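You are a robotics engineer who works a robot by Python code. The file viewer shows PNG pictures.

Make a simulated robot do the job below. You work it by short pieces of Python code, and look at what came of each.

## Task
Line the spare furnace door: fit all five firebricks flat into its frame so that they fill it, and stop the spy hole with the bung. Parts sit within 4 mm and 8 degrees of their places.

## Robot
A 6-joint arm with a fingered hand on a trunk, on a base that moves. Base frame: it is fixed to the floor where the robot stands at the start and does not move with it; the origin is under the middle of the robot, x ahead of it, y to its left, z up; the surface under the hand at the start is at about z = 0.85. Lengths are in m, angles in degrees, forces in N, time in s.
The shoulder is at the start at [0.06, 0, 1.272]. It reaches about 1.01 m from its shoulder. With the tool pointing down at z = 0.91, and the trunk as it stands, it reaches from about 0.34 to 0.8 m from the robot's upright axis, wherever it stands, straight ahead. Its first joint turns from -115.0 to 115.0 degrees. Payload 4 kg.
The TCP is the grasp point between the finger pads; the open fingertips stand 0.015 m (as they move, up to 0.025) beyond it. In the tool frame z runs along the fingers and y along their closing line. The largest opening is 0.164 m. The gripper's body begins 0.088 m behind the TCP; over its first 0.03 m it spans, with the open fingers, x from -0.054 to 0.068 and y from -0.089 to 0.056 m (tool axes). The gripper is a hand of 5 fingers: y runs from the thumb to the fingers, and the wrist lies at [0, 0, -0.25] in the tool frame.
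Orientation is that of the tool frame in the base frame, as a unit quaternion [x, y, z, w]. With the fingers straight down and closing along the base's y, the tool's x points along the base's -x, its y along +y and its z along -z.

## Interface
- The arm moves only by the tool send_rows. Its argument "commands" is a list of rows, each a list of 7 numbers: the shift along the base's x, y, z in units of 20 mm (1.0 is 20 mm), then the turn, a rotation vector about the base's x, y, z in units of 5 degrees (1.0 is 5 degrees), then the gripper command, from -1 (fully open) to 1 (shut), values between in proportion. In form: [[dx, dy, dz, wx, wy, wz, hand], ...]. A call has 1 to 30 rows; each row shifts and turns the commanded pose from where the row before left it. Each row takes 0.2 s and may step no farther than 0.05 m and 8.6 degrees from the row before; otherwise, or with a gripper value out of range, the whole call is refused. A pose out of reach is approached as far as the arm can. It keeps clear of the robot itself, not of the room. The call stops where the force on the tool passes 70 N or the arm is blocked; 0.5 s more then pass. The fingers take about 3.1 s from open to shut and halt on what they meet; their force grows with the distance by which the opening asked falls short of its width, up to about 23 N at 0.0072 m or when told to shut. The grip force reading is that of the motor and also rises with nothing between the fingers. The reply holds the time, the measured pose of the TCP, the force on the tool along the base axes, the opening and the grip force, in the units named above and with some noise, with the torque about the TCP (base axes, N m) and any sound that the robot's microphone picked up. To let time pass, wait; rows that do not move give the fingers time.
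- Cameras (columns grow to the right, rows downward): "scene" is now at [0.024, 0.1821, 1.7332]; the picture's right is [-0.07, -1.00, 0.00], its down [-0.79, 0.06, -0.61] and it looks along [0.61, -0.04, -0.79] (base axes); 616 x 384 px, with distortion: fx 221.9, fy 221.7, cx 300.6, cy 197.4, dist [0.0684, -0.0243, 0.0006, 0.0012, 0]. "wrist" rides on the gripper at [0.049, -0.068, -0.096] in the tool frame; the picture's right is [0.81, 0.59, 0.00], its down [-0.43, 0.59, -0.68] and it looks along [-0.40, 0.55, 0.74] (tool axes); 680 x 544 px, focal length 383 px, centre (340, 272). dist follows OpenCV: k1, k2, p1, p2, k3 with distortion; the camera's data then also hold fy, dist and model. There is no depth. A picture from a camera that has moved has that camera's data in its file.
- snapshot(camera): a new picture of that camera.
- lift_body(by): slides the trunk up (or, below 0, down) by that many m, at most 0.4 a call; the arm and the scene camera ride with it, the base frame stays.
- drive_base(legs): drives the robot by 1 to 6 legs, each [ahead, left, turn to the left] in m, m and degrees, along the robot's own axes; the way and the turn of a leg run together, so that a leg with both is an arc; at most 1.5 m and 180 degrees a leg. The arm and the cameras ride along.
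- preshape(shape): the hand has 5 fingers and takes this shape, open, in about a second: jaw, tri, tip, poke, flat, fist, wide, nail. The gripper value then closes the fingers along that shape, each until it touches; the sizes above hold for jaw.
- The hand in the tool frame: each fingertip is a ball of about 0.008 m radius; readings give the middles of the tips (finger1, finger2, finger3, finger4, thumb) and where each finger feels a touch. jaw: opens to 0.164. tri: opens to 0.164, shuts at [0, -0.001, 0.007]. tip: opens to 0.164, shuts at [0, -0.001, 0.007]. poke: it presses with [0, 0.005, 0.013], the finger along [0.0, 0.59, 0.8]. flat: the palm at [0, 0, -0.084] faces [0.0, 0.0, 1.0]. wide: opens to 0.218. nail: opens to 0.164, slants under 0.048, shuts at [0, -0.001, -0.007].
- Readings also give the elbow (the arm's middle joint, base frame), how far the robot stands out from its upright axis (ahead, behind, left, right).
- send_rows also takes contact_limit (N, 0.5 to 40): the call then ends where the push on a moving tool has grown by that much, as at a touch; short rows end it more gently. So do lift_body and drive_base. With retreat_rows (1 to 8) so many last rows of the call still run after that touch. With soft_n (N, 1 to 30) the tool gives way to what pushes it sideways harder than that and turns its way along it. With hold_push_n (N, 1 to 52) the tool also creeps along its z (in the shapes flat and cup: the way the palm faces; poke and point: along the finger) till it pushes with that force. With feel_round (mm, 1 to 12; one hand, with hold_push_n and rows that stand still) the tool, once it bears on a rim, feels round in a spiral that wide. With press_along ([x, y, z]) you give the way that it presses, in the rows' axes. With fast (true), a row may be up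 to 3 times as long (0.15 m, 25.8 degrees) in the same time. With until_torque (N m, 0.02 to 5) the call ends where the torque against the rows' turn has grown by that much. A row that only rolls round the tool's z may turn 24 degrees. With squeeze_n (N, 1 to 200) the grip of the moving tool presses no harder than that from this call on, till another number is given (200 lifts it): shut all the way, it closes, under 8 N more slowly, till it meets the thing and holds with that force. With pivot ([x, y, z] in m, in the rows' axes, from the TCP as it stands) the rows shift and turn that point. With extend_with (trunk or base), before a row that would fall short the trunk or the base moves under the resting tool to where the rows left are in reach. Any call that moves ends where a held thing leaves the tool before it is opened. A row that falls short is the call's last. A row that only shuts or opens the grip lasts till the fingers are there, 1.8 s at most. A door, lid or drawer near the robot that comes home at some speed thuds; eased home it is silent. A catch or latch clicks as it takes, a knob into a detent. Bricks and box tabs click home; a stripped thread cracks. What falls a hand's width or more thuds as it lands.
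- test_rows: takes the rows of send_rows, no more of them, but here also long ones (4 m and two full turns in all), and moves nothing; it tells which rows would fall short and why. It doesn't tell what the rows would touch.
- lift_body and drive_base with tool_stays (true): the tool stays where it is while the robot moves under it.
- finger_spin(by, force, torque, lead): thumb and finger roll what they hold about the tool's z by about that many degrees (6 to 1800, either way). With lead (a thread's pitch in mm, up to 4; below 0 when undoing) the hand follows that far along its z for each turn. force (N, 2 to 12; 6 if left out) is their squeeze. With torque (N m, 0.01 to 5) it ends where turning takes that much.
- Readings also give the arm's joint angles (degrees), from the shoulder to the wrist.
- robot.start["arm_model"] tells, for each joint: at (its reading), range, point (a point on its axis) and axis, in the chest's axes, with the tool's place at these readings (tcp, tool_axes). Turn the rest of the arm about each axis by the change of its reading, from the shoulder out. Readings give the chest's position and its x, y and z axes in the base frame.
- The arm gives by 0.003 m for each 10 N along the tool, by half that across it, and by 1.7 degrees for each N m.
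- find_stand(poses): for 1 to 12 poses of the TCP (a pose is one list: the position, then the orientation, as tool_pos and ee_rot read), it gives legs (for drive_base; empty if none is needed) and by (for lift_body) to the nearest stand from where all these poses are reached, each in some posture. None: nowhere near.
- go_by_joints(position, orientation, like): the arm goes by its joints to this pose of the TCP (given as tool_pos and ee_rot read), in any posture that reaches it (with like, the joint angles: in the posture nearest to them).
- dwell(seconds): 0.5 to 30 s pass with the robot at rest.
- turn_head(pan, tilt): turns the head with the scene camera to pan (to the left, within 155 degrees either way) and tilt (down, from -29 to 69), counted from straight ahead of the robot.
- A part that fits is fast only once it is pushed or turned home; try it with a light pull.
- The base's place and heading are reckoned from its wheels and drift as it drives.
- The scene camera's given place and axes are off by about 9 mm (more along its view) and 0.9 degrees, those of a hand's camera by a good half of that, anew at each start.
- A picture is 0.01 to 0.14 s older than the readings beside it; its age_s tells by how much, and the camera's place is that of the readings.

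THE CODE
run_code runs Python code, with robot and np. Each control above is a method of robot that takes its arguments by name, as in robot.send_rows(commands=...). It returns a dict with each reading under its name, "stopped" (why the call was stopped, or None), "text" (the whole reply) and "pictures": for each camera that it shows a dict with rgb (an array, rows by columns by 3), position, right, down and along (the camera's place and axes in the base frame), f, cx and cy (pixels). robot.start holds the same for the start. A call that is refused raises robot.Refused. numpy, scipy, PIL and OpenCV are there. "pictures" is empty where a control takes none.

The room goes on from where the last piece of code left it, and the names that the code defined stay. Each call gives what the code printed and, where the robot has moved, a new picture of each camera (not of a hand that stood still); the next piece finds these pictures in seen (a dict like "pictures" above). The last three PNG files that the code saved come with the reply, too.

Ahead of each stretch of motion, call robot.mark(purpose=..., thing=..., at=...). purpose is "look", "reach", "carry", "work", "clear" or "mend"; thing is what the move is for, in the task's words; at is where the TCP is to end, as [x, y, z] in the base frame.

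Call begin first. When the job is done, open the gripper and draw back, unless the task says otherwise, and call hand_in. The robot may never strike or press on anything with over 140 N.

Request:
begin()

```text
The code runs in /workdir/runs/start0.
clock: 0.0
tool_pos: [0.4873, 0.1788, 1.1279]
ee_rot: [0.001, 1.0, -0.001, -0.001]
ft_force: [-0.2, 1.0, -0.5]
ft_torque: [0.04, 0.01, -0.02]
grip_width: 0.164
grasp_force: 0.0
shape: jaw
fingertips: [[0.0859, -0.0278, 0.0063], [0.0523, 0.0726, 0.0072], [-0.0535, 0.0725, 0.0068], [-0.0851, -0.0285, 0.0068], [-0.0008, -0.0898, 0.007]]
joint angles: [-22.6, 14.1, 0.0, 115.1, 0.0, 50.8, -67.4]
elbow: [0.1739, 0.0478, 1.6053]
trunk travel left (down, up): [-0.8, 0.19]
robot x, y, heading: [-0.0021, -0.0039, 0.0]
stands out: [0.584, 0.308, 0.308, 0.308]
chest position: [0.0009, 0.0021, 1.2715]
chest axes: [[1.0, 0.0, -0.0011], [0.0, 1.0, -0.0014], [0.0011, 0.0014, 1.0]]
head pan, tilt: [-4.1, 52.6]
at 0 s; pictures: scene, wrist
```

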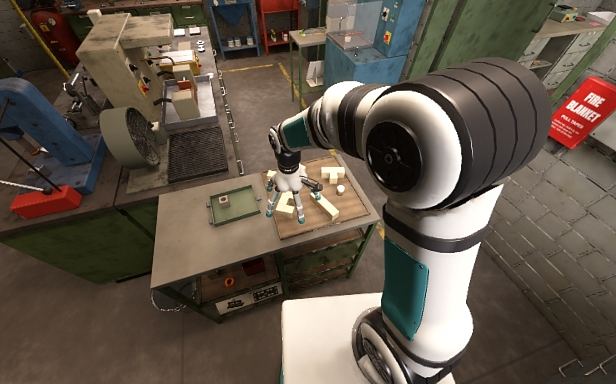

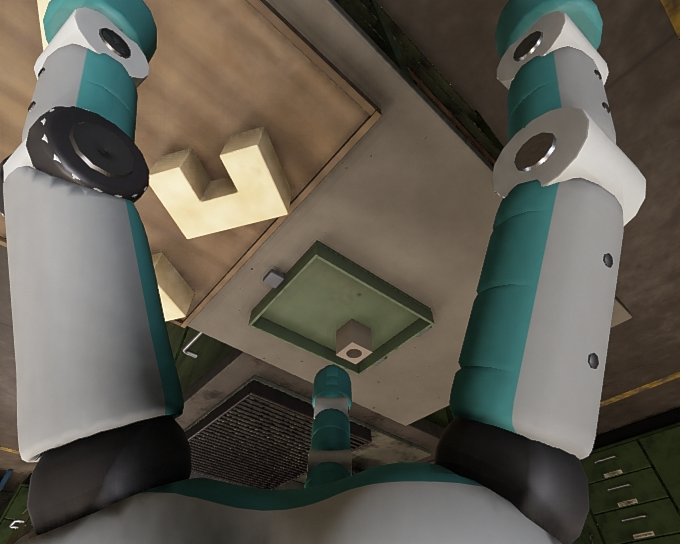

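```python
from PIL import Image
import cv2, json
print(robot.start.keys())
for k,v in robot.start.items():
    if k!='pictures': print(k, v)
P=robot.start['pictures']
for c in P:
    print(c,{k:(v if k!='rgb' else v.shape) for k,v in P[c].items()})
s=P['scene']['rgb']
Image.fromarray(s[140:260,190:390]).resize((1400,840),Image.BICUBIC).save('a.png')
Image.fromarray(P['wrist']['rgb']).resize((1360,1088),Image.BICUBIC).save('b.png')
```

```text
dict_keys(['stopped', 'text', 'clock', 'tool_pos', 'ee_rot', 'ft_force', 'ft_torque', 'grip_width', 'grasp_force', 'shape', 'fingertips', 'joint angles', 'elbow', 'trunk travel left (down, up)', 'robot x, y, heading', 'stands out', 'chest position', 'chest axes', 'head pan, tilt', 'pictures', 'arm_model'])
stopped None
text clock: 0.0
tool_pos: [0.4873, 0.1788, 1.1279]
ee_rot: [0.001, 1.0, -0.001, -0.001]
ft_force: [-0.2, 1.0, -0.5]
ft_torque: [0.04, 0.01, -0.02]
grip_width: 0.164
grasp_force: 0.0
shape: jaw
fingertips: [[0.0859, -0.0278, 0.0063], [0.0523, 0.0726, 0.0072], [-0.0535, 0.0725, 0.0068], [-0.0851, -0.0285, 0.0068], [-0.0008, -0.0898, 0.007]]
joint angles: [-22.6, 14.1, 0.0, 115.1, 0.0, 50.8, -67.4]
elbow: [0.1739, 0.0478, 1.6053]
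trunk travel left (down, up): [-0.8, 0.19]
robot x, y, heading: [-0.0021, -0.0039, 0.0]
stands out: [0.584, 0.308, 0.308, 0.308]
chest position: [0.0009, 0.0021, 1.2715]
chest axes: [[1.0, 0.0, -0.0011], [0.0, 1.0, -0.0014], [0.0011, 0.0014, 1.0]]
head pan, tilt: [-4.1, 52.6]
clock 0.0
tool_pos [0.4873, 0.1788, 1.1279]
ee_rot [0.001, 1.0, -0.001, -0.001]
ft_force [-0.2, 1.0, -0.5]
ft_torque [0.04, 0.01, -0.02]
grip_width 0.164
grasp_force 0.0
shape jaw
fingertips [[0.0859, -0.0278, 0.0063], [0.0523, 0.0726, 0.0072], [-0.0535, 0.0725, 0.0068], [-0.0851, -0.0285, 0.0068], [-0.0008, -0.0898, 0.007]]
joint angles [-22.6, 14.1, 0.0, 115.1, 0.0, 50.8, -67.4]
elbow [0.1739, 0.0478, 1.6053]
trunk travel left (down, up) [-0.8, 0.19]
robot x, y, heading [-0.0021, -0.0039, 0.0]
stands out [0.584, 0.308, 0.308, 0.308]
chest position [0.0009, 0.0021, 1.2715]
chest axes [[1.0, 0.0, -0.0011], [0.0, 1.0, -0.0014], [0.0011, 0.0014, 1.0]]
head pan, tilt [-4.1, 52.6]
arm_model {'at': [-22.59, 14.13, 0.0, 115.06, 0.02, 50.8, -67.43], 'range': [[-112.0, 112.0], [-18.0, 155.0], [0.0, 0.0], [2.0, 147.0], [-164.0, 164.0], [-81.0, 81.0], [-172.0, 172.0]], 'point': [[0.0587, -0.0017, -0.0996], [0.0586, -0.0018, 0.0004], [0.0824, 0.0079, 0.1031], [0.1727, 0.0453, 0.3332], [0.288, 0.0933, 0.2818], [0.4849, 0.1754, 0.1084], [0.485, 0.1755, 0.0384]], 'axis': [[0.0011, 0.0014, -1.0], [-0.3841, 0.9233, 0.0009], [0.0, 0.0, 0.0], [-0.3841, 0.9233, 0.0009], [0.7163, 0.2986, -0.6307], [-0.3839, 0.9234, 0.0012], [0.0011, 0.0017, -1.0]], 'slides': [False, False, False, False, False, False, False], 'tcp': [0.4852, 0.1759, -0.1416], 'tool_axes': [[-1.0, -0.0001, -0.0011], [-0.0001, 1.0, 0.0017], [0.0011, 0.0017, -1.0]]}
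scene {'position': array([0.024 , 0.1821, 1.7332]), 'right': array([-0.0713, -0.9975,  0.0015]), 'down': array([-0.7929,  0.0557, -0.6067]), 'along': array([ 0.6051, -0.0444, -0.7949]), 'f': 221.9, 'cx': 300.6, 'cy': 197.4, 'fy': 221.7, 'dist': array([ 0.0684, -0.0243,  0.0006,  0.0012,  0.    ]), 'model': 'radial', 'age_s': 0.053, 'rgb': (384, 616, 3)}
wrist {'position': array([0.4402, 0.1119, 1.2251]), 'right': array([-8.090e-01,  5.879e-01,  2.000e-04]), 'down': array([0.4328, 0.5953, 0.677 ]), 'along': array([ 0.3979,  0.5478, -0.7359]), 'f': 382.8, 'cx': 340.0, 'cy': 272.0, 'age_s': 0.035, 'rgb': (544, 680, 3)}
at 0 s; pictures: a.png, b.png
```

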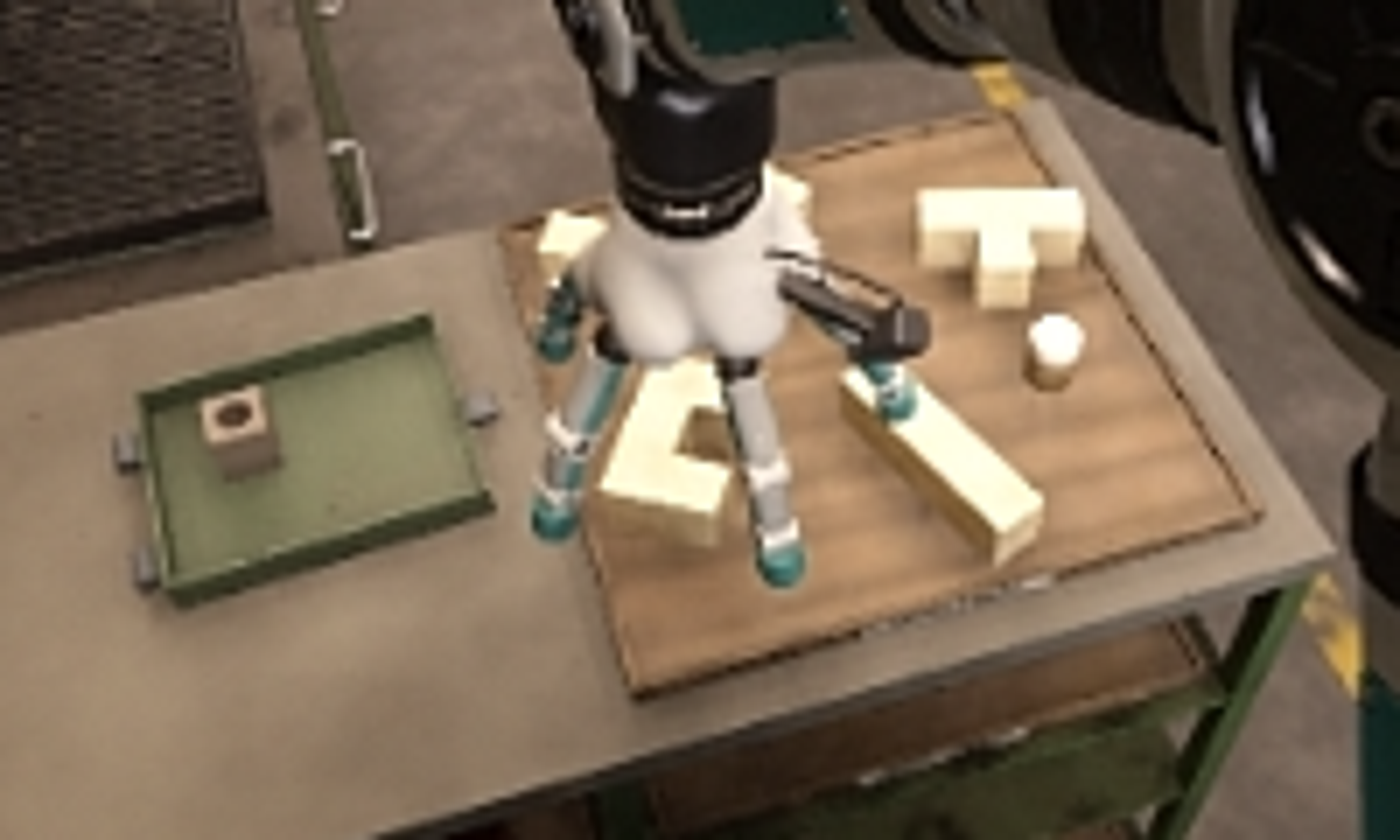

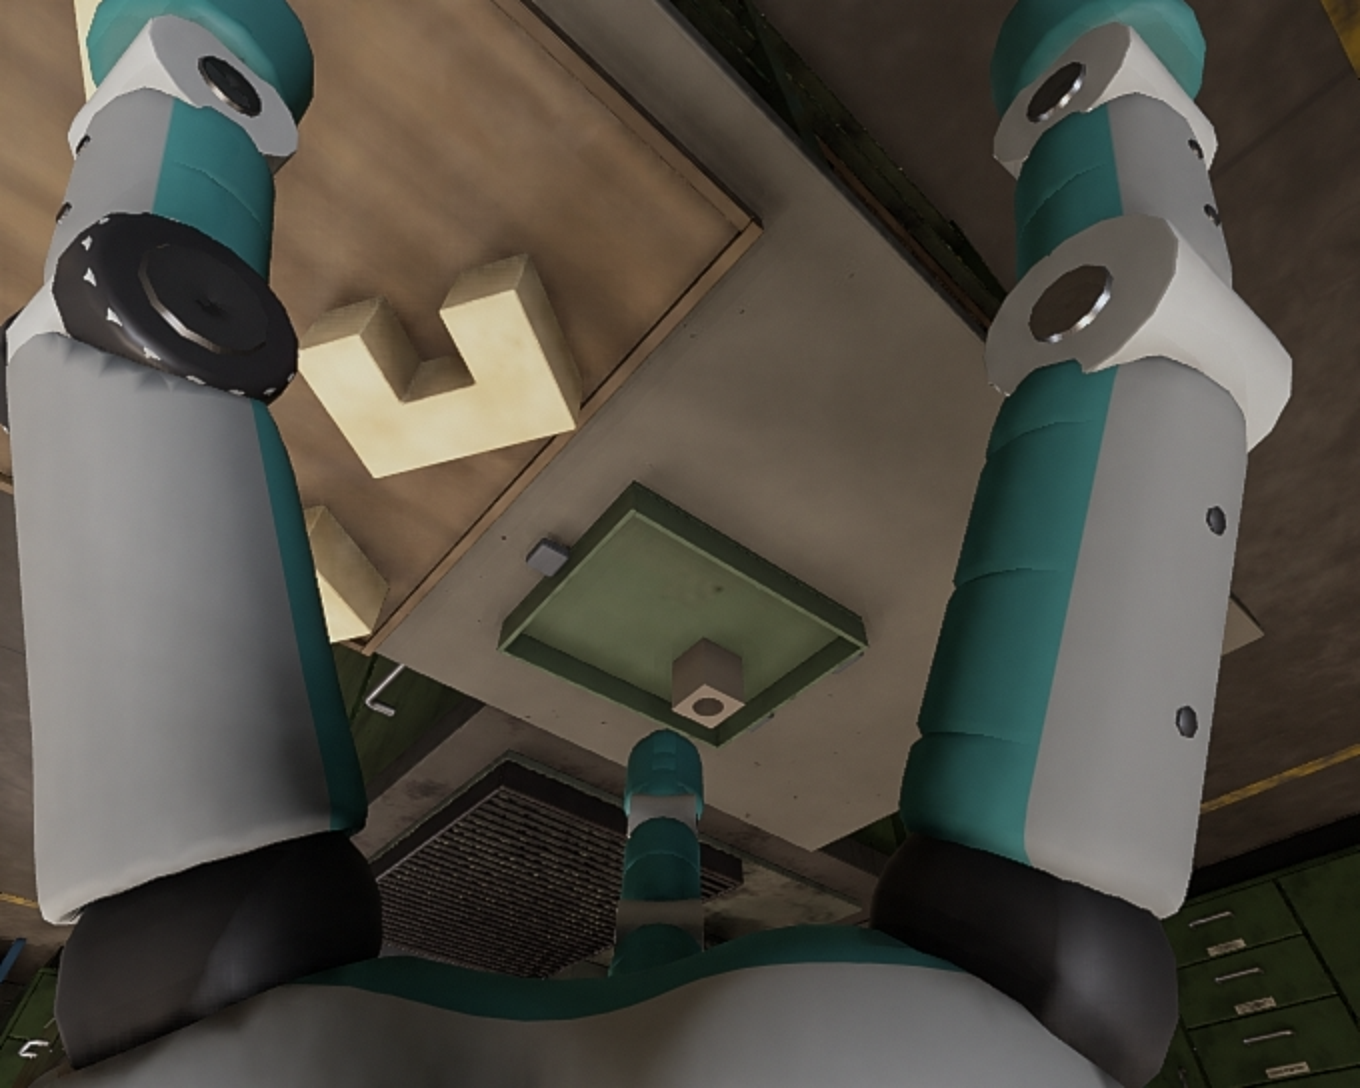

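```python
from scipy.spatial.transform import Rotation as R
from scipy.optimize import least_squares
np.set_printoptions(precision=4,suppress=True,linewidth=150)
def cam_R(c): 
    M=np.array([c['right'],c['down'],c['along']]); U,_,V=np.linalg.svd(M); return U@V
def K_of(c): return np.array([[c['f'],0,c['cx']],[0,c.get('fy',c['f']),c['cy']],[0,0,1.]])
def D_of(c): return np.array(c.get('dist',np.zeros(5)),float)
def proj(c,X):
    X=np.asarray(X,float).reshape(-1,3); Y=(X-c['position'])@cam_R(c).T
    x=Y[:,0]/Y[:,2]; y=Y[:,1]/Y[:,2]; k1,k2,p1,p2,k3=D_of(c); r=x*x+y*y
    g=1+k1*r+k2*r*r+k3*r**3
    xd=x*g+2*p1*x*y+p2*(r+2*x*x); yd=y*g+p1*(r+2*y*y)+2*p2*x*y
    K=K_of(c); return np.c_[K[0,0]*xd+K[0,2],K[1,1]*yd+K[1,2]]
def ray(c,uv):
    uv=np.asarray(uv,float).reshape(-1,1,2)
    n=cv2.undistortPoints(uv,K_of(c),D_of(c)).reshape(-1,2)
    d=np.c_[n,np.ones(len(n))]@cam_R(c); return d/np.linalg.norm(d,axis=1)[:,None]
def onz(c,uv,z):
    d=ray(c,uv); t=(z-c['position'][2])/d[:,2]; return c['position']+d*t[:,None]
def tri(obs):
    A=np.zeros((3,3));b=np.zeros(3)
    for c,uv in obs:
        d=ray(c,uv)[0]; M=np.eye(3)-np.outer(d,d); A+=M; b+=M@c['position']
    X=np.linalg.solve(A,b)
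    return X,[np.round(proj(c,X)[0]-uv,1) for c,uv in obs]
def avg(cam,n=8):
    L=[robot.snapshot(camera=cam)['pictures'][cam] for i in range(n)]
    c=dict(L[-1]); c['rgb']=np.mean([l['rgb'].astype(float) for l in L],0).round().astype(np.uint8)
    for k in ['position','right','down','along']: c[k]=np.mean([l[k] for l in L],0)
    return c
def ortho(c,x0,x1,y0,y1,z,res=0.0005,grid=0.05):
    xs=np.arange(x1,x0,-res); ys=np.arange(y1,y0,-res)
    XX,YY=np.meshgrid(xs,ys,indexing='ij')
    uv=proj(c,np.c_[XX.ravel(),YY.ravel(),np.full(XX.size,z)]).astype(np.float32)
    im=cv2.remap(c['rgb'],uv[:,0].reshape(XX.shape),uv[:,1].reshape(XX.shape),cv2.INTER_CUBIC)
    if grid:
        for x in np.arange(np.ceil(x0/grid)*grid,x1,grid):
            r=int((x1-x)/res); cv2.putText(im,'%.2f'%x,(0,r),0,0.45,(0,255,255),1)
            for y in np.arange(np.ceil(y0/grid)*grid,y1,grid):
                q=int((y1-y)/res); cv2.drawMarker(im,(q,r),(0,255,255),cv2.MARKER_CROSS,6,1)
        for y in np.arange(np.ceil(y0/grid)*grid,y1,grid):
            cv2.putText(im,'%.2f'%y,(int((y1-y)/res),12),0,0.45,(0,255,255),1)
    return im
def crop(c,u0,v0,u1,v1,s,name,tick=10,gain=1):
    im=cv2.resize(c['rgb'][v0:v1,u0:u1],None,fx=s,fy=s,interpolation=cv2.INTER_CUBIC)
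    im=np.clip(im.astype(float)*gain,0,255).astype(np.uint8)
    for u in range((u0//tick+1)*tick,u1,tick):
        q=int((u-u0+.5)*s); cv2.line(im,(q,0),(q,6),(0,255,255),1); cv2.putText(im,str(u),(q-12,18),0,0.4,(0,255,255),1)
    for v in range((v0//tick+1)*tick,v1,tick):
        q=int((v-v0+.5)*s); cv2.line(im,(0,q),(6,q),(0,255,255),1); cv2.putText(im,str(v),(8,q+4),0,0.4,(0,255,255),1)
    Image.fromarray(im).save(name); return im
S0=avg('scene'); W0=avg('wrist')
def sa(u,v): return np.array([190+u/7-.5,140+v/7-.5])
def wb(u,v): return np.array([u/2-.5,v/2-.5])
for n,a,b in [('fr near right',(492,494),(632,510)),('far right',(429,316),(500,648)),('far left',(137,394),(718,746)),('near left',(172,592),(868,645)),('spy',(235,413),(706,707)),('U',(600,487),(576,429)),('U2',(717,513),(517,289)),('tray',(635,697),(762,228))]:
    print(n,*tri([(S0,sa(*a)),(W0,wb(*b))]))
Image.fromarray(ortho(S0,0.35,0.9,-0.2,0.6,0.885,0.0007)).save('a.png')
Image.fromarray(ortho(W0,0.35,0.9,-0.2,0.6,0.885,0.0007)).save('b.png')
crop(W0,240,230,450,385,6,'c.png',gain=1.5);
```

```text
fr near right [0.6321 0.3329 0.8665] [array([-0.5, -1.7]), array([ 3.4, -5.9])]
far right [0.792  0.3822 0.8662] [array([ 0.1, -1.2]), array([ 3.3, -2.9])]
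far left [0.7388 0.5838 0.8612] [array([-0. , -1.5]), array([ 2.8, -3.3])]
near left [0.5751 0.5354 0.8616] [array([-0.6, -1.9]), array([ 3.2, -5.5])]
spy [0.6973 0.5045 0.8852] [array([-0.1, -1.4]), array([ 2.8, -3.5])]
U [0.6098 0.2577 0.894 ] [array([-0.4, -1. ]), array([ 2. , -4.6])]
U2 [0.5805 0.1838 0.8983] [array([-0.8, -0.9]), array([ 0.7, -6.3])]
tray [0.4865 0.2445 0.8366] [array([-1.3, -1.1]), array([ 0.5, -8.2])]
at 0 s; pictures: a.png, b.png, c.png
```

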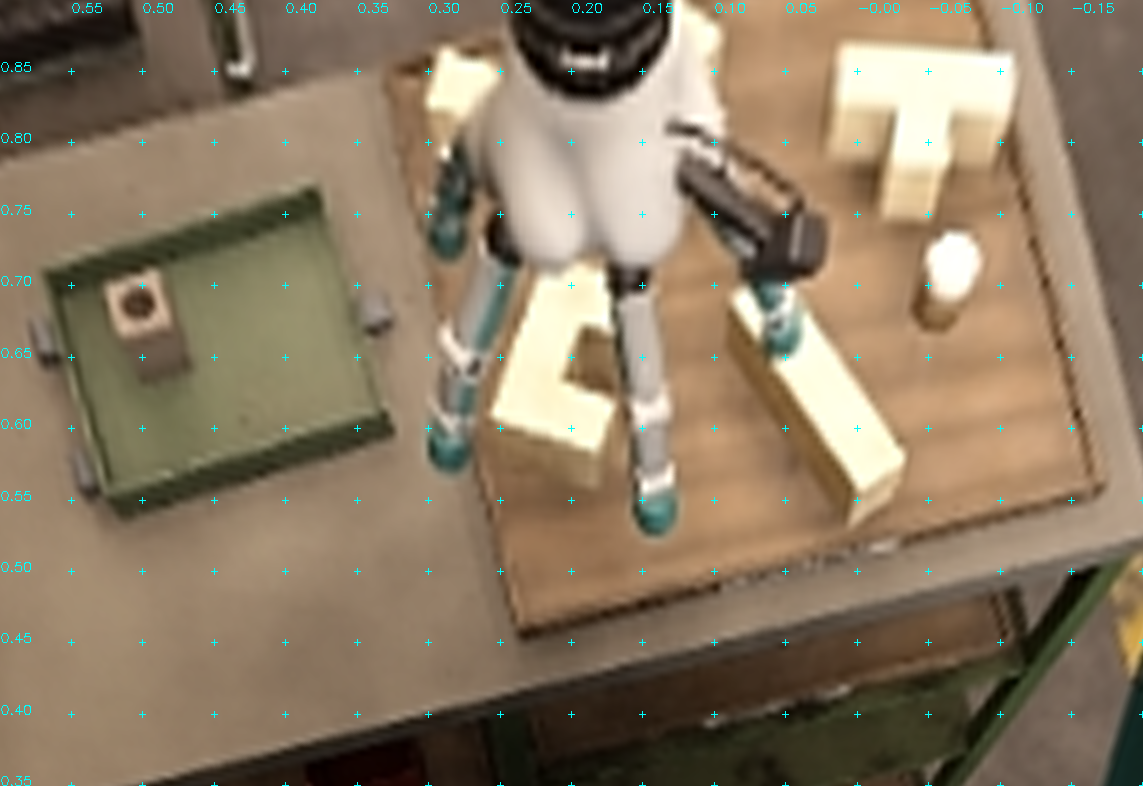

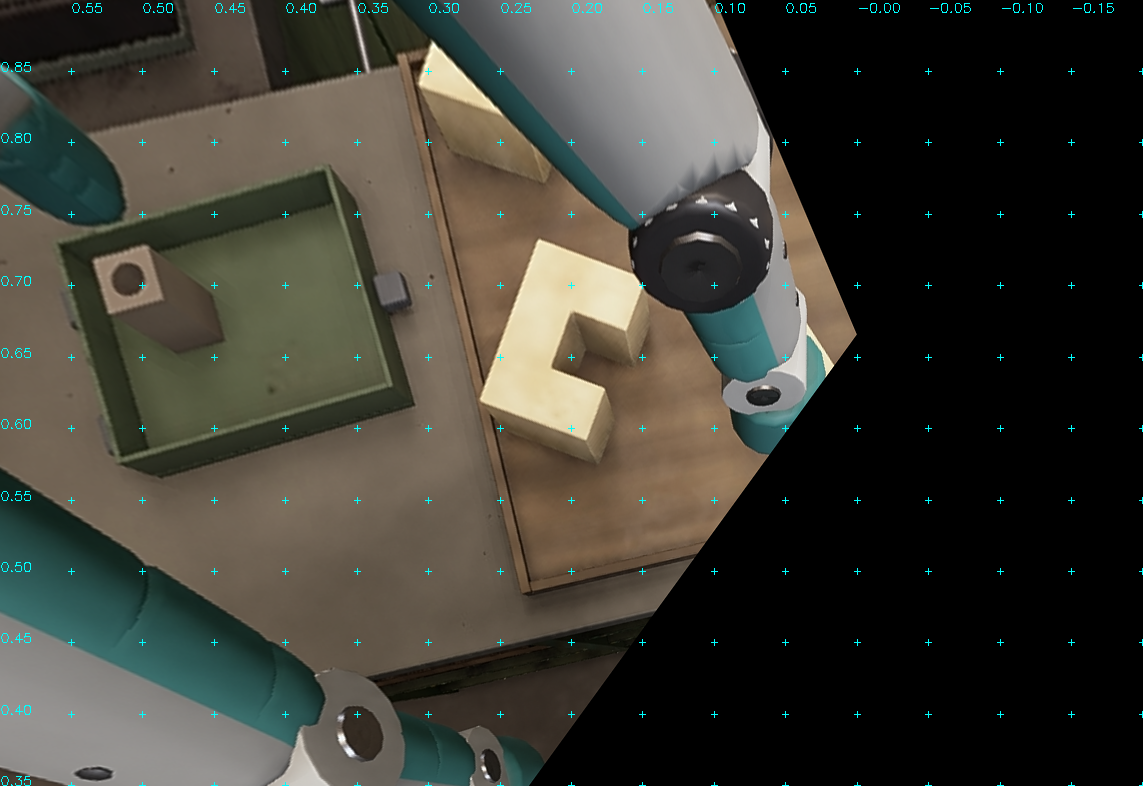

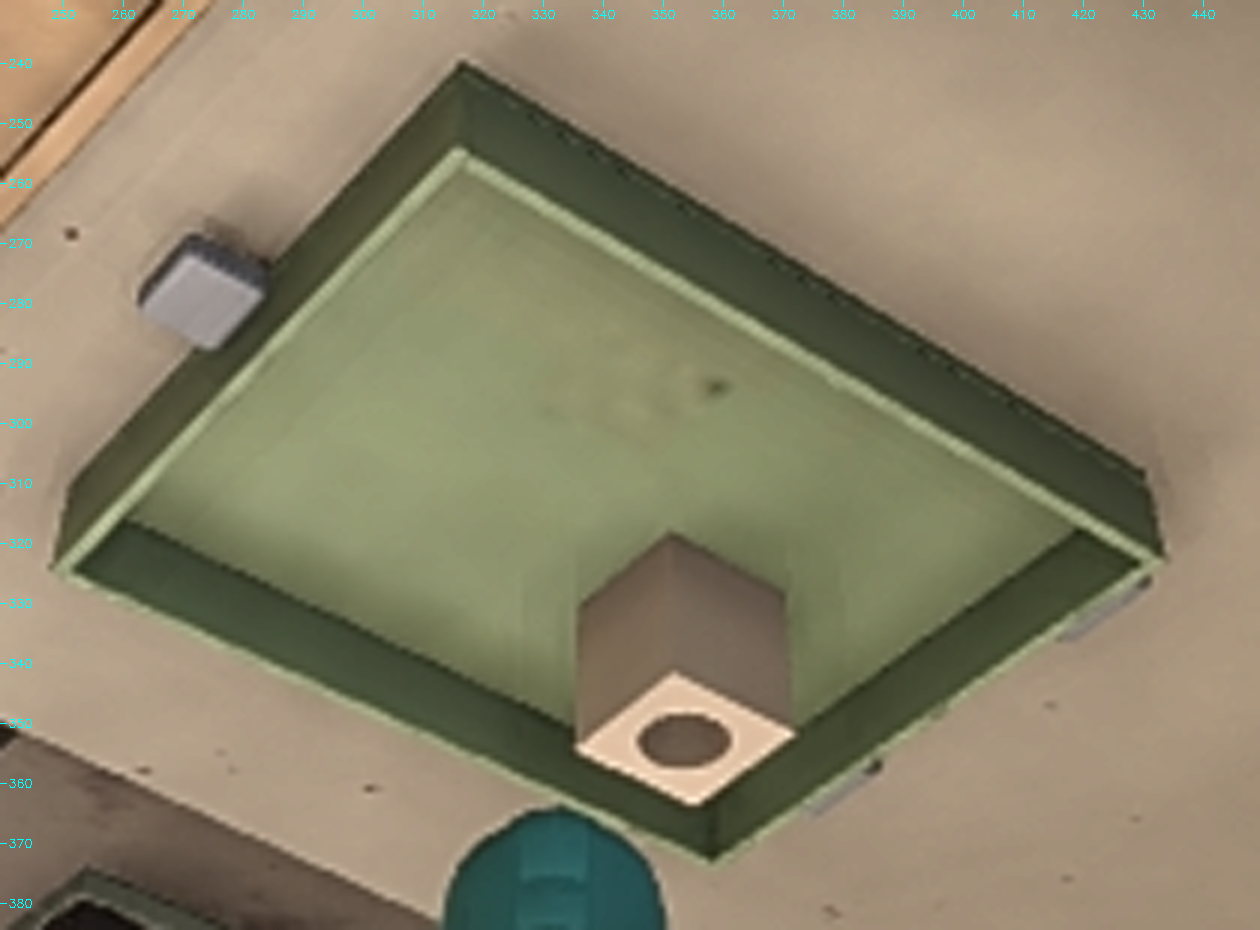

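```python
crop(S0,130,140,420,384,5,'a.png',gain=1.6,tick=20)
print(onz(S0,[(151,288),(380,218),(339,154),(159,195)],0.84))
def qdown(yaw): # yaw 0 = start orientation
    return (R.from_euler('z',yaw,degrees=True)*R.from_quat([0,1,0,0])).as_quat()
pts=[(0.87,0.28),(0.87,0.14),(0.85,-0.03),(0.62,0.04),(0.7,-0.06),(0.76,0.39),(0.72,0.56),(0.6,0.52)]
r=robot.find_stand(poses=[[x,y,z]+list(qdown(0)) for (x,y) in pts for z in ([0.88] if x<0.75 else [0.88,1.0])])
print(r['text'])
```

```text
[[ 0.315   0.7258  0.84  ]
 [ 0.5566 -0.2304  0.84  ]
 [ 1.0109 -0.1177  0.84  ]
 [ 0.7689  0.8368  0.84  ]]
legs: [[0.15, 0.075, 0.0]]
by: -0.1
at 0 s; pictures: scene, wrist, a.png
```

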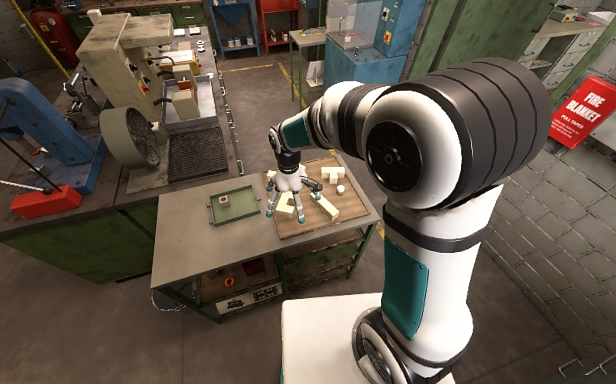

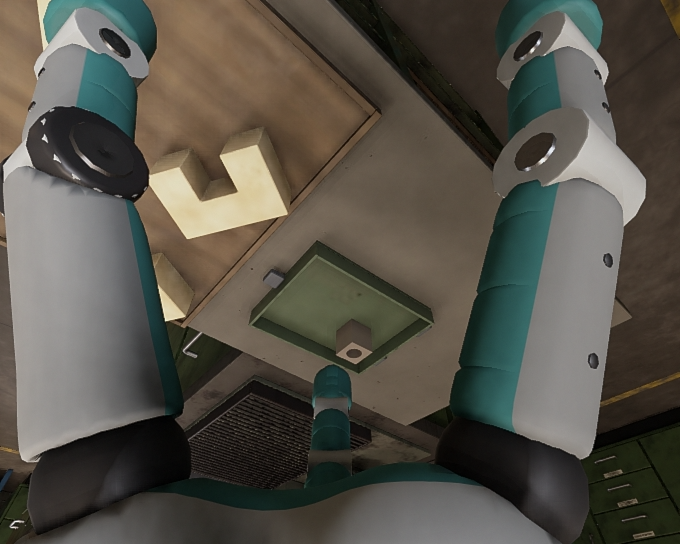

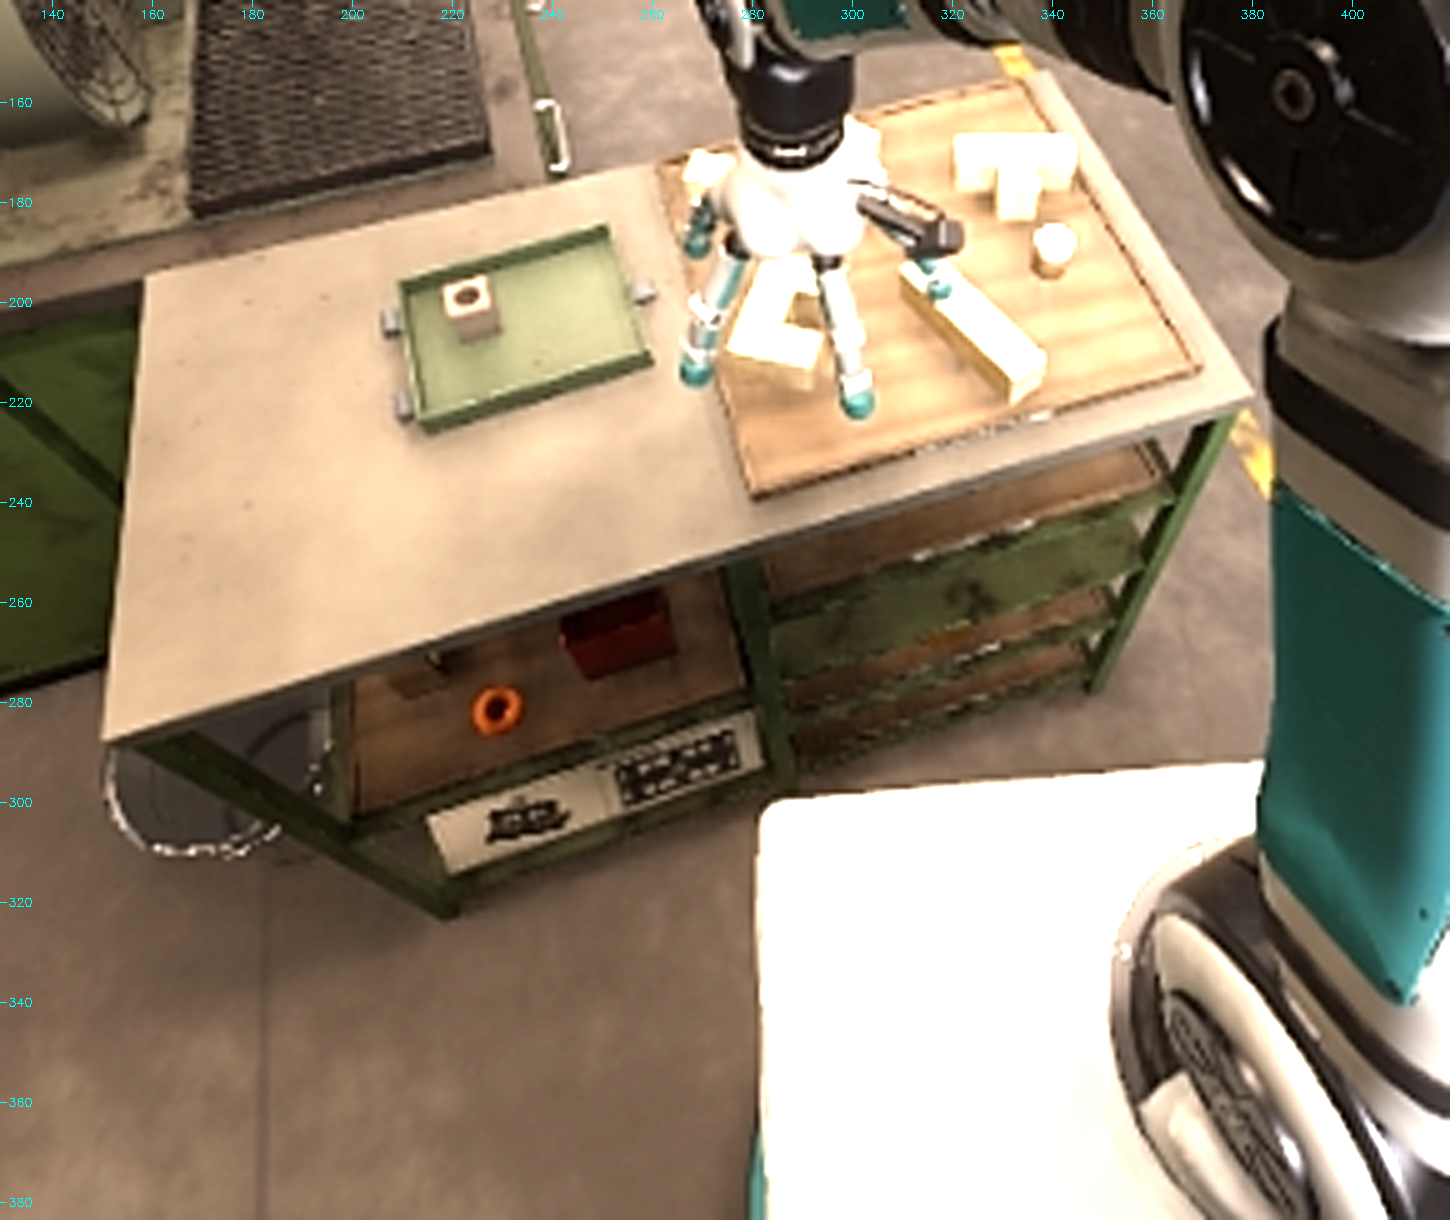

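```python
robot.mark(purpose="reach", thing="firebricks", at=[0.545,0.377,1.128])
r=robot.drive_base(legs=[[0.127,0.066,14.5]])
print(r['text'])
S1=avg('scene'); W1=avg('wrist')
crop(S1,190,140,400,290,7,'a.png')
Image.fromarray(ortho(S1,0.45,1.0,-0.2,0.6,0.885,0.0007)).save('b.png')
```

```text
clock: 1.9
tool_pos: [0.5471, 0.3774, 1.128]
ee_rot: [-0.126, 0.992, -0.002, -0.002]
ft_force: [-0.2, 0.1, -0.1]
ft_torque: [0.0, 0.03, -0.01]
grip_width: 0.164
grasp_force: 0.2
shape: jaw
fingertips: [[0.0859, -0.0278, 0.0063], [0.0523, 0.0726, 0.0072], [-0.0535, 0.0725, 0.0068], [-0.0851, -0.0285, 0.0068], [-0.0008, -0.0898, 0.007]]
joint angles: [-22.6, 14.3, 0.0, 114.9, 0.0, 50.9, -67.3]
elbow: [0.2769, 0.1702, 1.6071]
trunk travel left (down, up): [-0.8, 0.19]
robot x, y, heading: [0.1188, 0.0819, 14.5]
stands out: [0.585, 0.326, 0.312, 0.308]
chest position: [0.1207, 0.0839, 1.2714]
chest axes: [[0.9684, 0.2495, -0.0015], [-0.2495, 0.9684, -0.0017], [0.001, 0.0021, 1.0]]
head pan, tilt: [-4.1, 52.6]
at 2 s; pictures: scene, wrist, a.png, b.png
```

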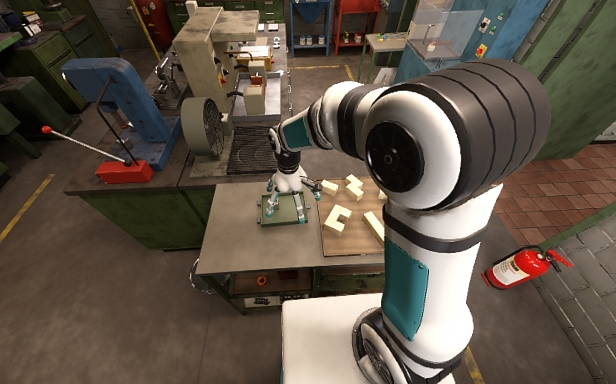

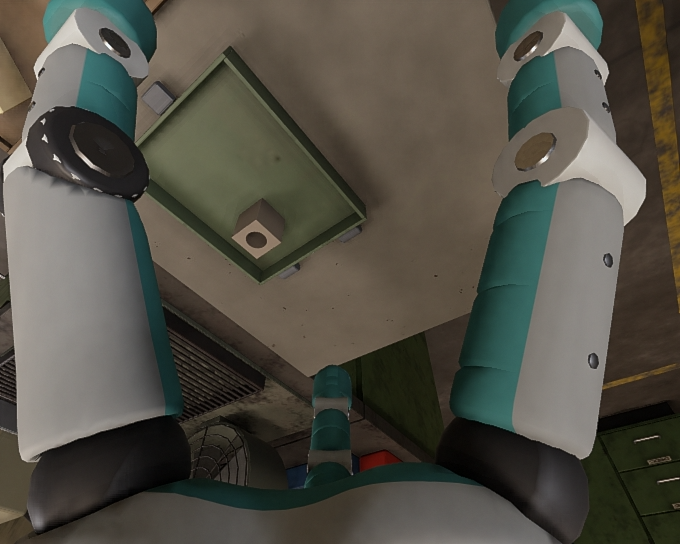

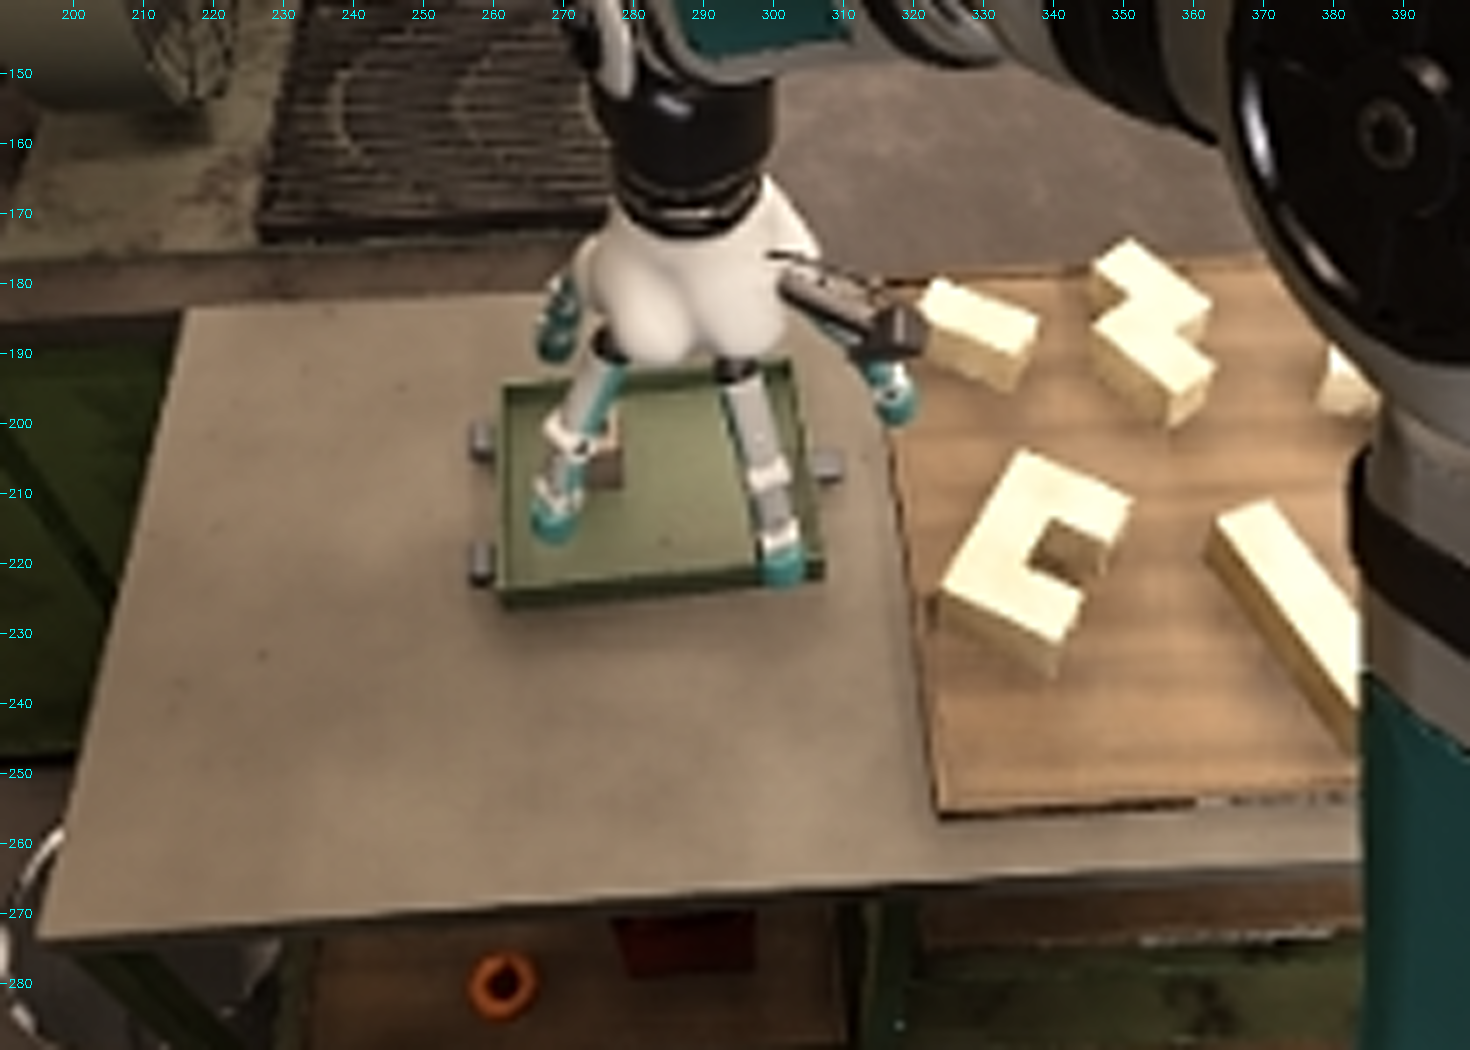

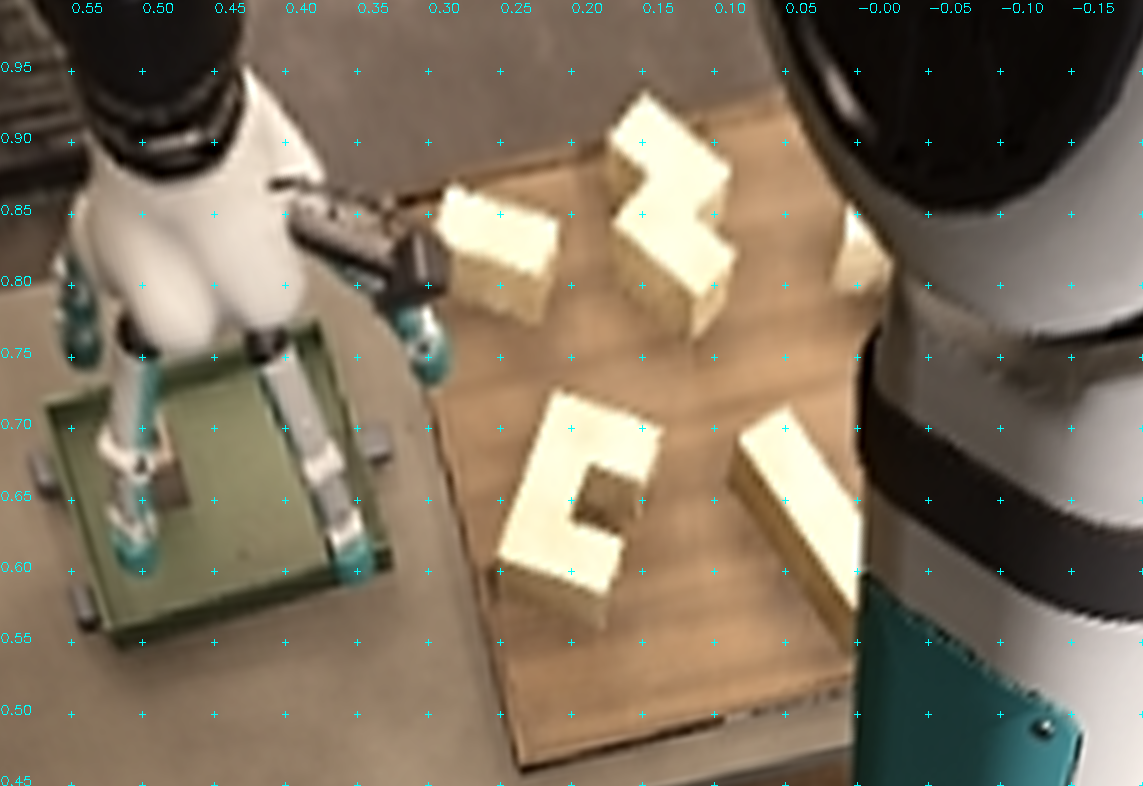

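```python
shapes={'U':[(0,0),(0,1),(0,2),(1,0),(1,2)],'I':[(0,0),(0,1),(0,2),(0,3)],'T':[(0,0),(0,1),(0,2),(1,1)],'Z':[(0,0),(0,1),(1,1),(1,2)],'D':[(0,0),(0,1)]}
def norm(c):
    a=min(p[0] for p in c);b=min(p[1] for p in c); return tuple(sorted((p[0]-a,p[1]-b) for p in c))
def oris(c,flip=False):
    o=set()
    for f in ([0,1] if flip else [0]):
        d=[(a,-b) if f else (a,b) for a,b in c]
        for k in range(4):
            d=[(b,-a) for a,b in d]; o.add(norm(d))
    return o
def solve(flip):
    sols=[]
    def rec(g,left):
        if not left: sols.append(dict(g)); return
        e=min((i,j) for i in range(4) for j in range(5) if (i,j) not in g)
        for n in left:
            for o in oris(shapes[n],flip):
                c=[(a-o[0][0]+e[0],b-o[0][1]+e[1]) for a,b in o]
                if all(0<=a<4 and 0<=b<5 and (a,b) not in g for a,b in c):
                    rec({**g,**{p:n for p in c}},[m for m in left if m!=n])
    rec({(1,1):'o'},list(shapes)); return sols
for fl in (False,True):
    print('flip',fl)
    for s in solve(fl):
        print('\n'.join(' '.join(s[i,j] for j in range(5)) for i in range(4))); print()
crop(W1,120,35,380,295,5,'a.png',gain=1.6)
crop(S0,305,160,355,225,16,'b.png',tick=5);
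```

```text
flip False
I T T T Z
I o T Z Z
I D U Z U
I D U U U

flip True
I T T T Z
I o T Z Z
I D U Z U
I D U U U
at 2 s; pictures: a.png, b.png
```

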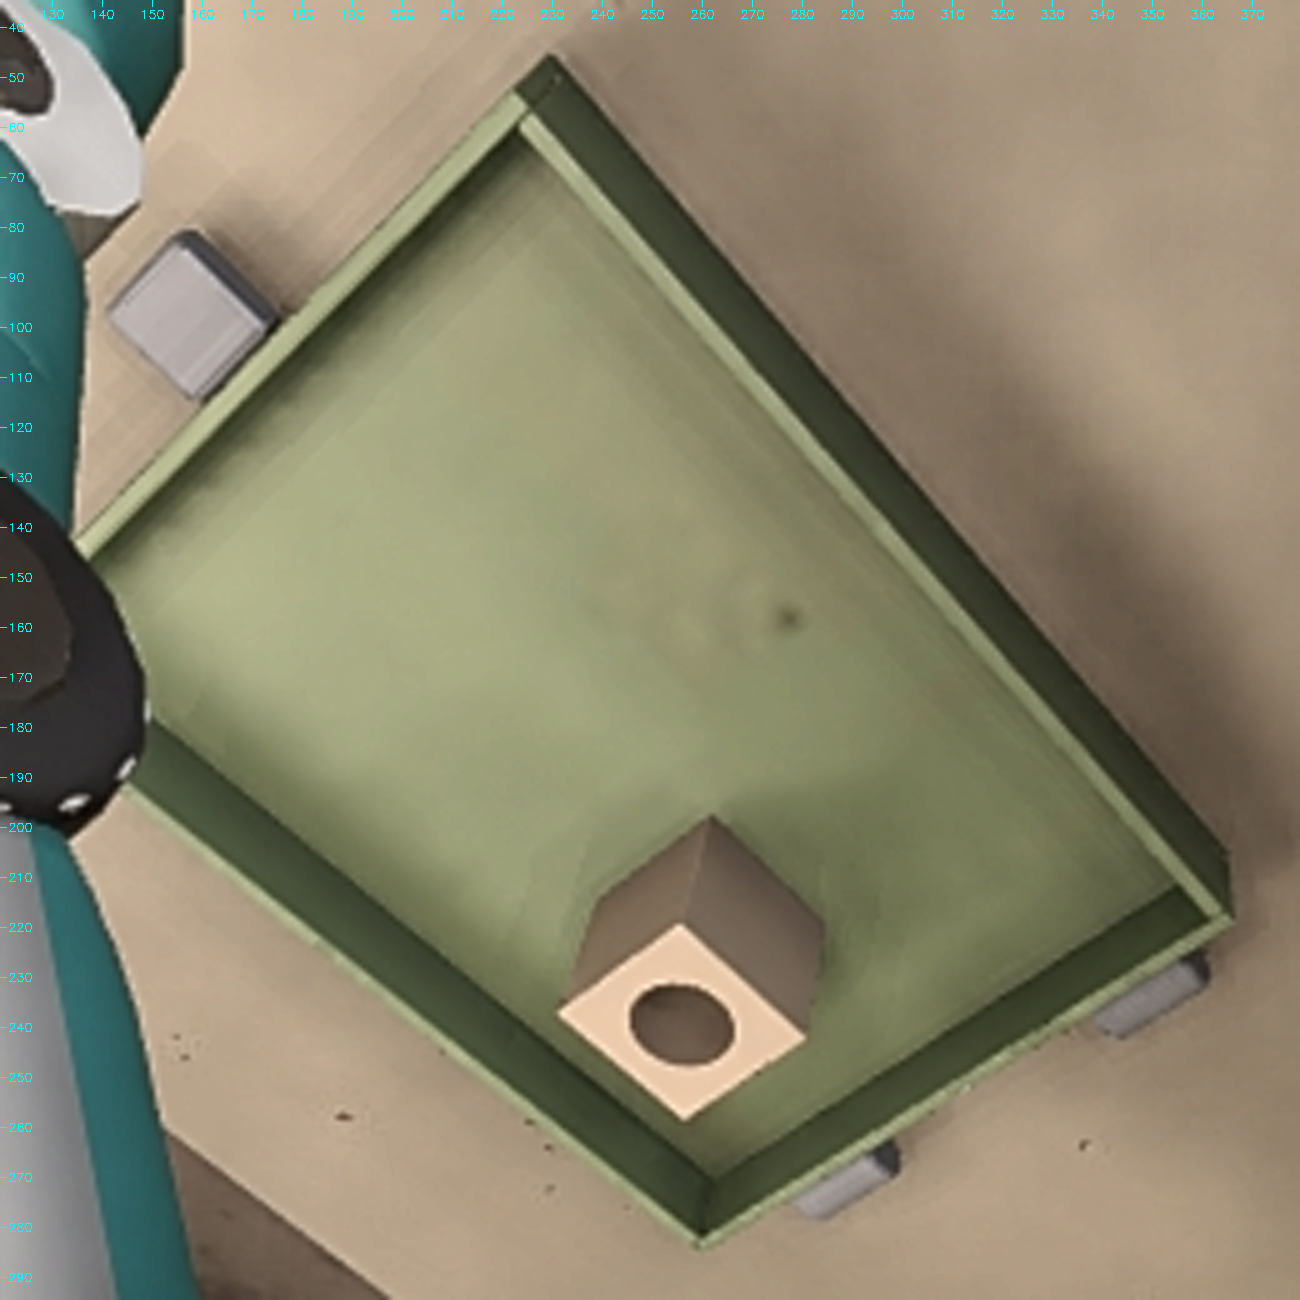

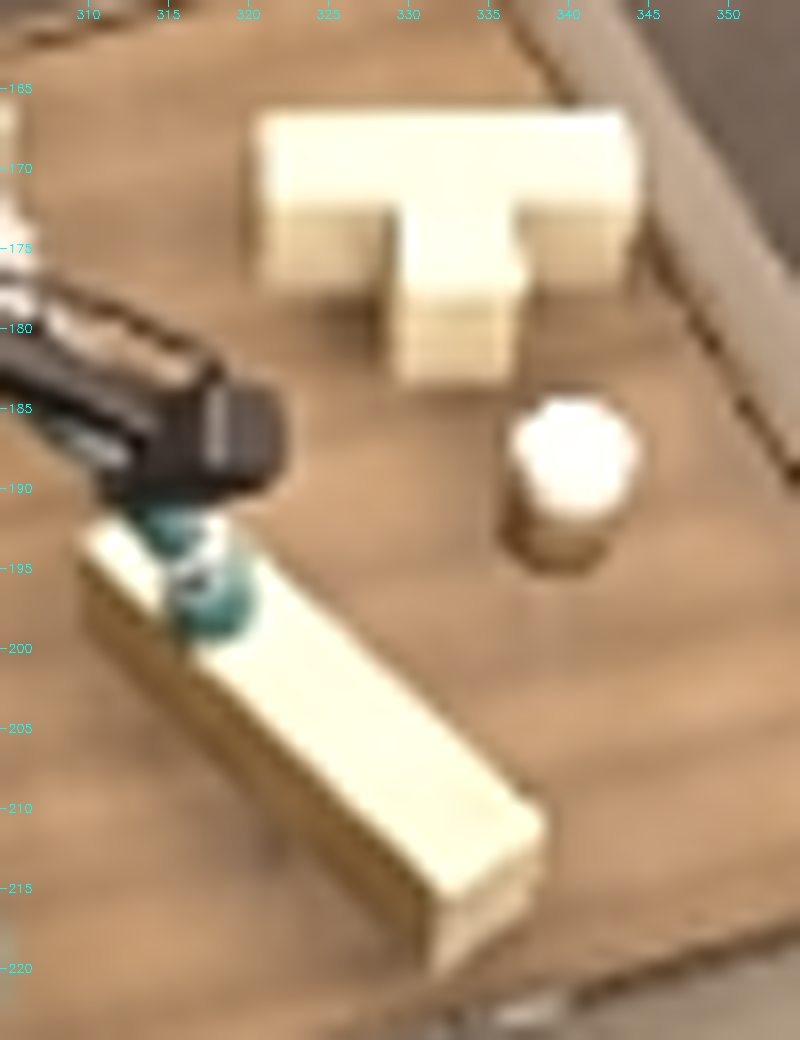

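```python
L=[robot.snapshot(camera='wrist') for i in range(6)]
for l in L: print(l['pictures']['wrist']['position'], l['pictures']['wrist']['along'], l.get('tool_pos'), l.get('ee_rot'), l.get('clock'))
print(np.std([l['pictures']['wrist']['rgb'].astype(float) for l in L],0).mean())
def c1(x,y): return np.array([120+x/5-.5,35+y/5-.5])
def c0(x,y): return np.array([240+x/6-.5,230+y/6-.5])
for n,a,b in [('nr top',(460,147),(515,92)),('nr bot',(463,60),(552,53)),('nl top',(1168,558),(1235,917)),('nl bot',(1145,470),(1228,855)),('fl top',(712,864),(699,1250)),
 ('s1',(674,671),(680,923)),('s2',(796,734),(807,1038)),('s3',(693,807),(685,1120)),('s4',(574,748),(557,1013)),('sb1',(671,532),(711,813)),('sb2',(786,598),(826,925)),('sb4',(580,603),(598,897))]:
    print(n,*tri([(W0,c0(*a)),(W1,c1(*b))]))
```

```text
[0.5181 0.3001 1.2255] [ 0.2466  0.6278 -0.7382] None None None
[0.5181 0.3001 1.2255] [ 0.2466  0.6278 -0.7382] None None None
[0.5181 0.3001 1.2255] [ 0.2466  0.6278 -0.7382] None None None
[0.5181 0.3001 1.2255] [ 0.2466  0.6278 -0.7382] None None None
[0.5181 0.3001 1.2255] [ 0.2466  0.6278 -0.7382] None None None
[0.5181 0.3001 1.2255] [ 0.2466  0.6278 -0.7382] None None None
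3.340921915171435
nr top [0.6402 0.339  0.8645] [array([ 0.7, -0.2]), array([-1.1,  0. ])]
nr bot [0.6409 0.3393 0.8346] [array([ 0.9, -0.3]), array([-1.4,  0. ])]
nl top [0.5807 0.5381 0.868 ] [array([ 0.7, -0. ]), array([-0.9, -0.1])]
nl bot [0.5824 0.5421 0.8359] [array([ 0.8, -0.1]), array([-1. , -0.1])]
fl top [0.7487 0.591  0.8617] [array([ 0.6, -0.2]), array([-0.9,  0.1])]
s1 [0.6884 0.4843 0.8862] [array([ 0.7, -0.2]), array([-1. ,  0.1])]
s2 [0.6766 0.5202 0.8886] [array([ 0.8, -0.2]), array([-1.2,  0.1])]
s3 [0.7146 0.5315 0.8883] [array([ 1.1, -0.4]), array([-1.5,  0.2])]
s4 [0.7263 0.4954 0.8861] [array([ 0.8, -0.3]), array([-1.2,  0.2])]
sb1 [0.6877 0.4835 0.8436] [array([ 0.6, -0.2]), array([-0.9,  0.1])]
sb2 [0.6755 0.5182 0.848 ] [array([ 0.7, -0.2]), array([-1. ,  0.1])]
sb4 [0.7252 0.4952 0.8411] [array([ 0.5, -0.2]), array([-0.7,  0.1])]
at 2 s; pictures: none, as the robot has not moved
```

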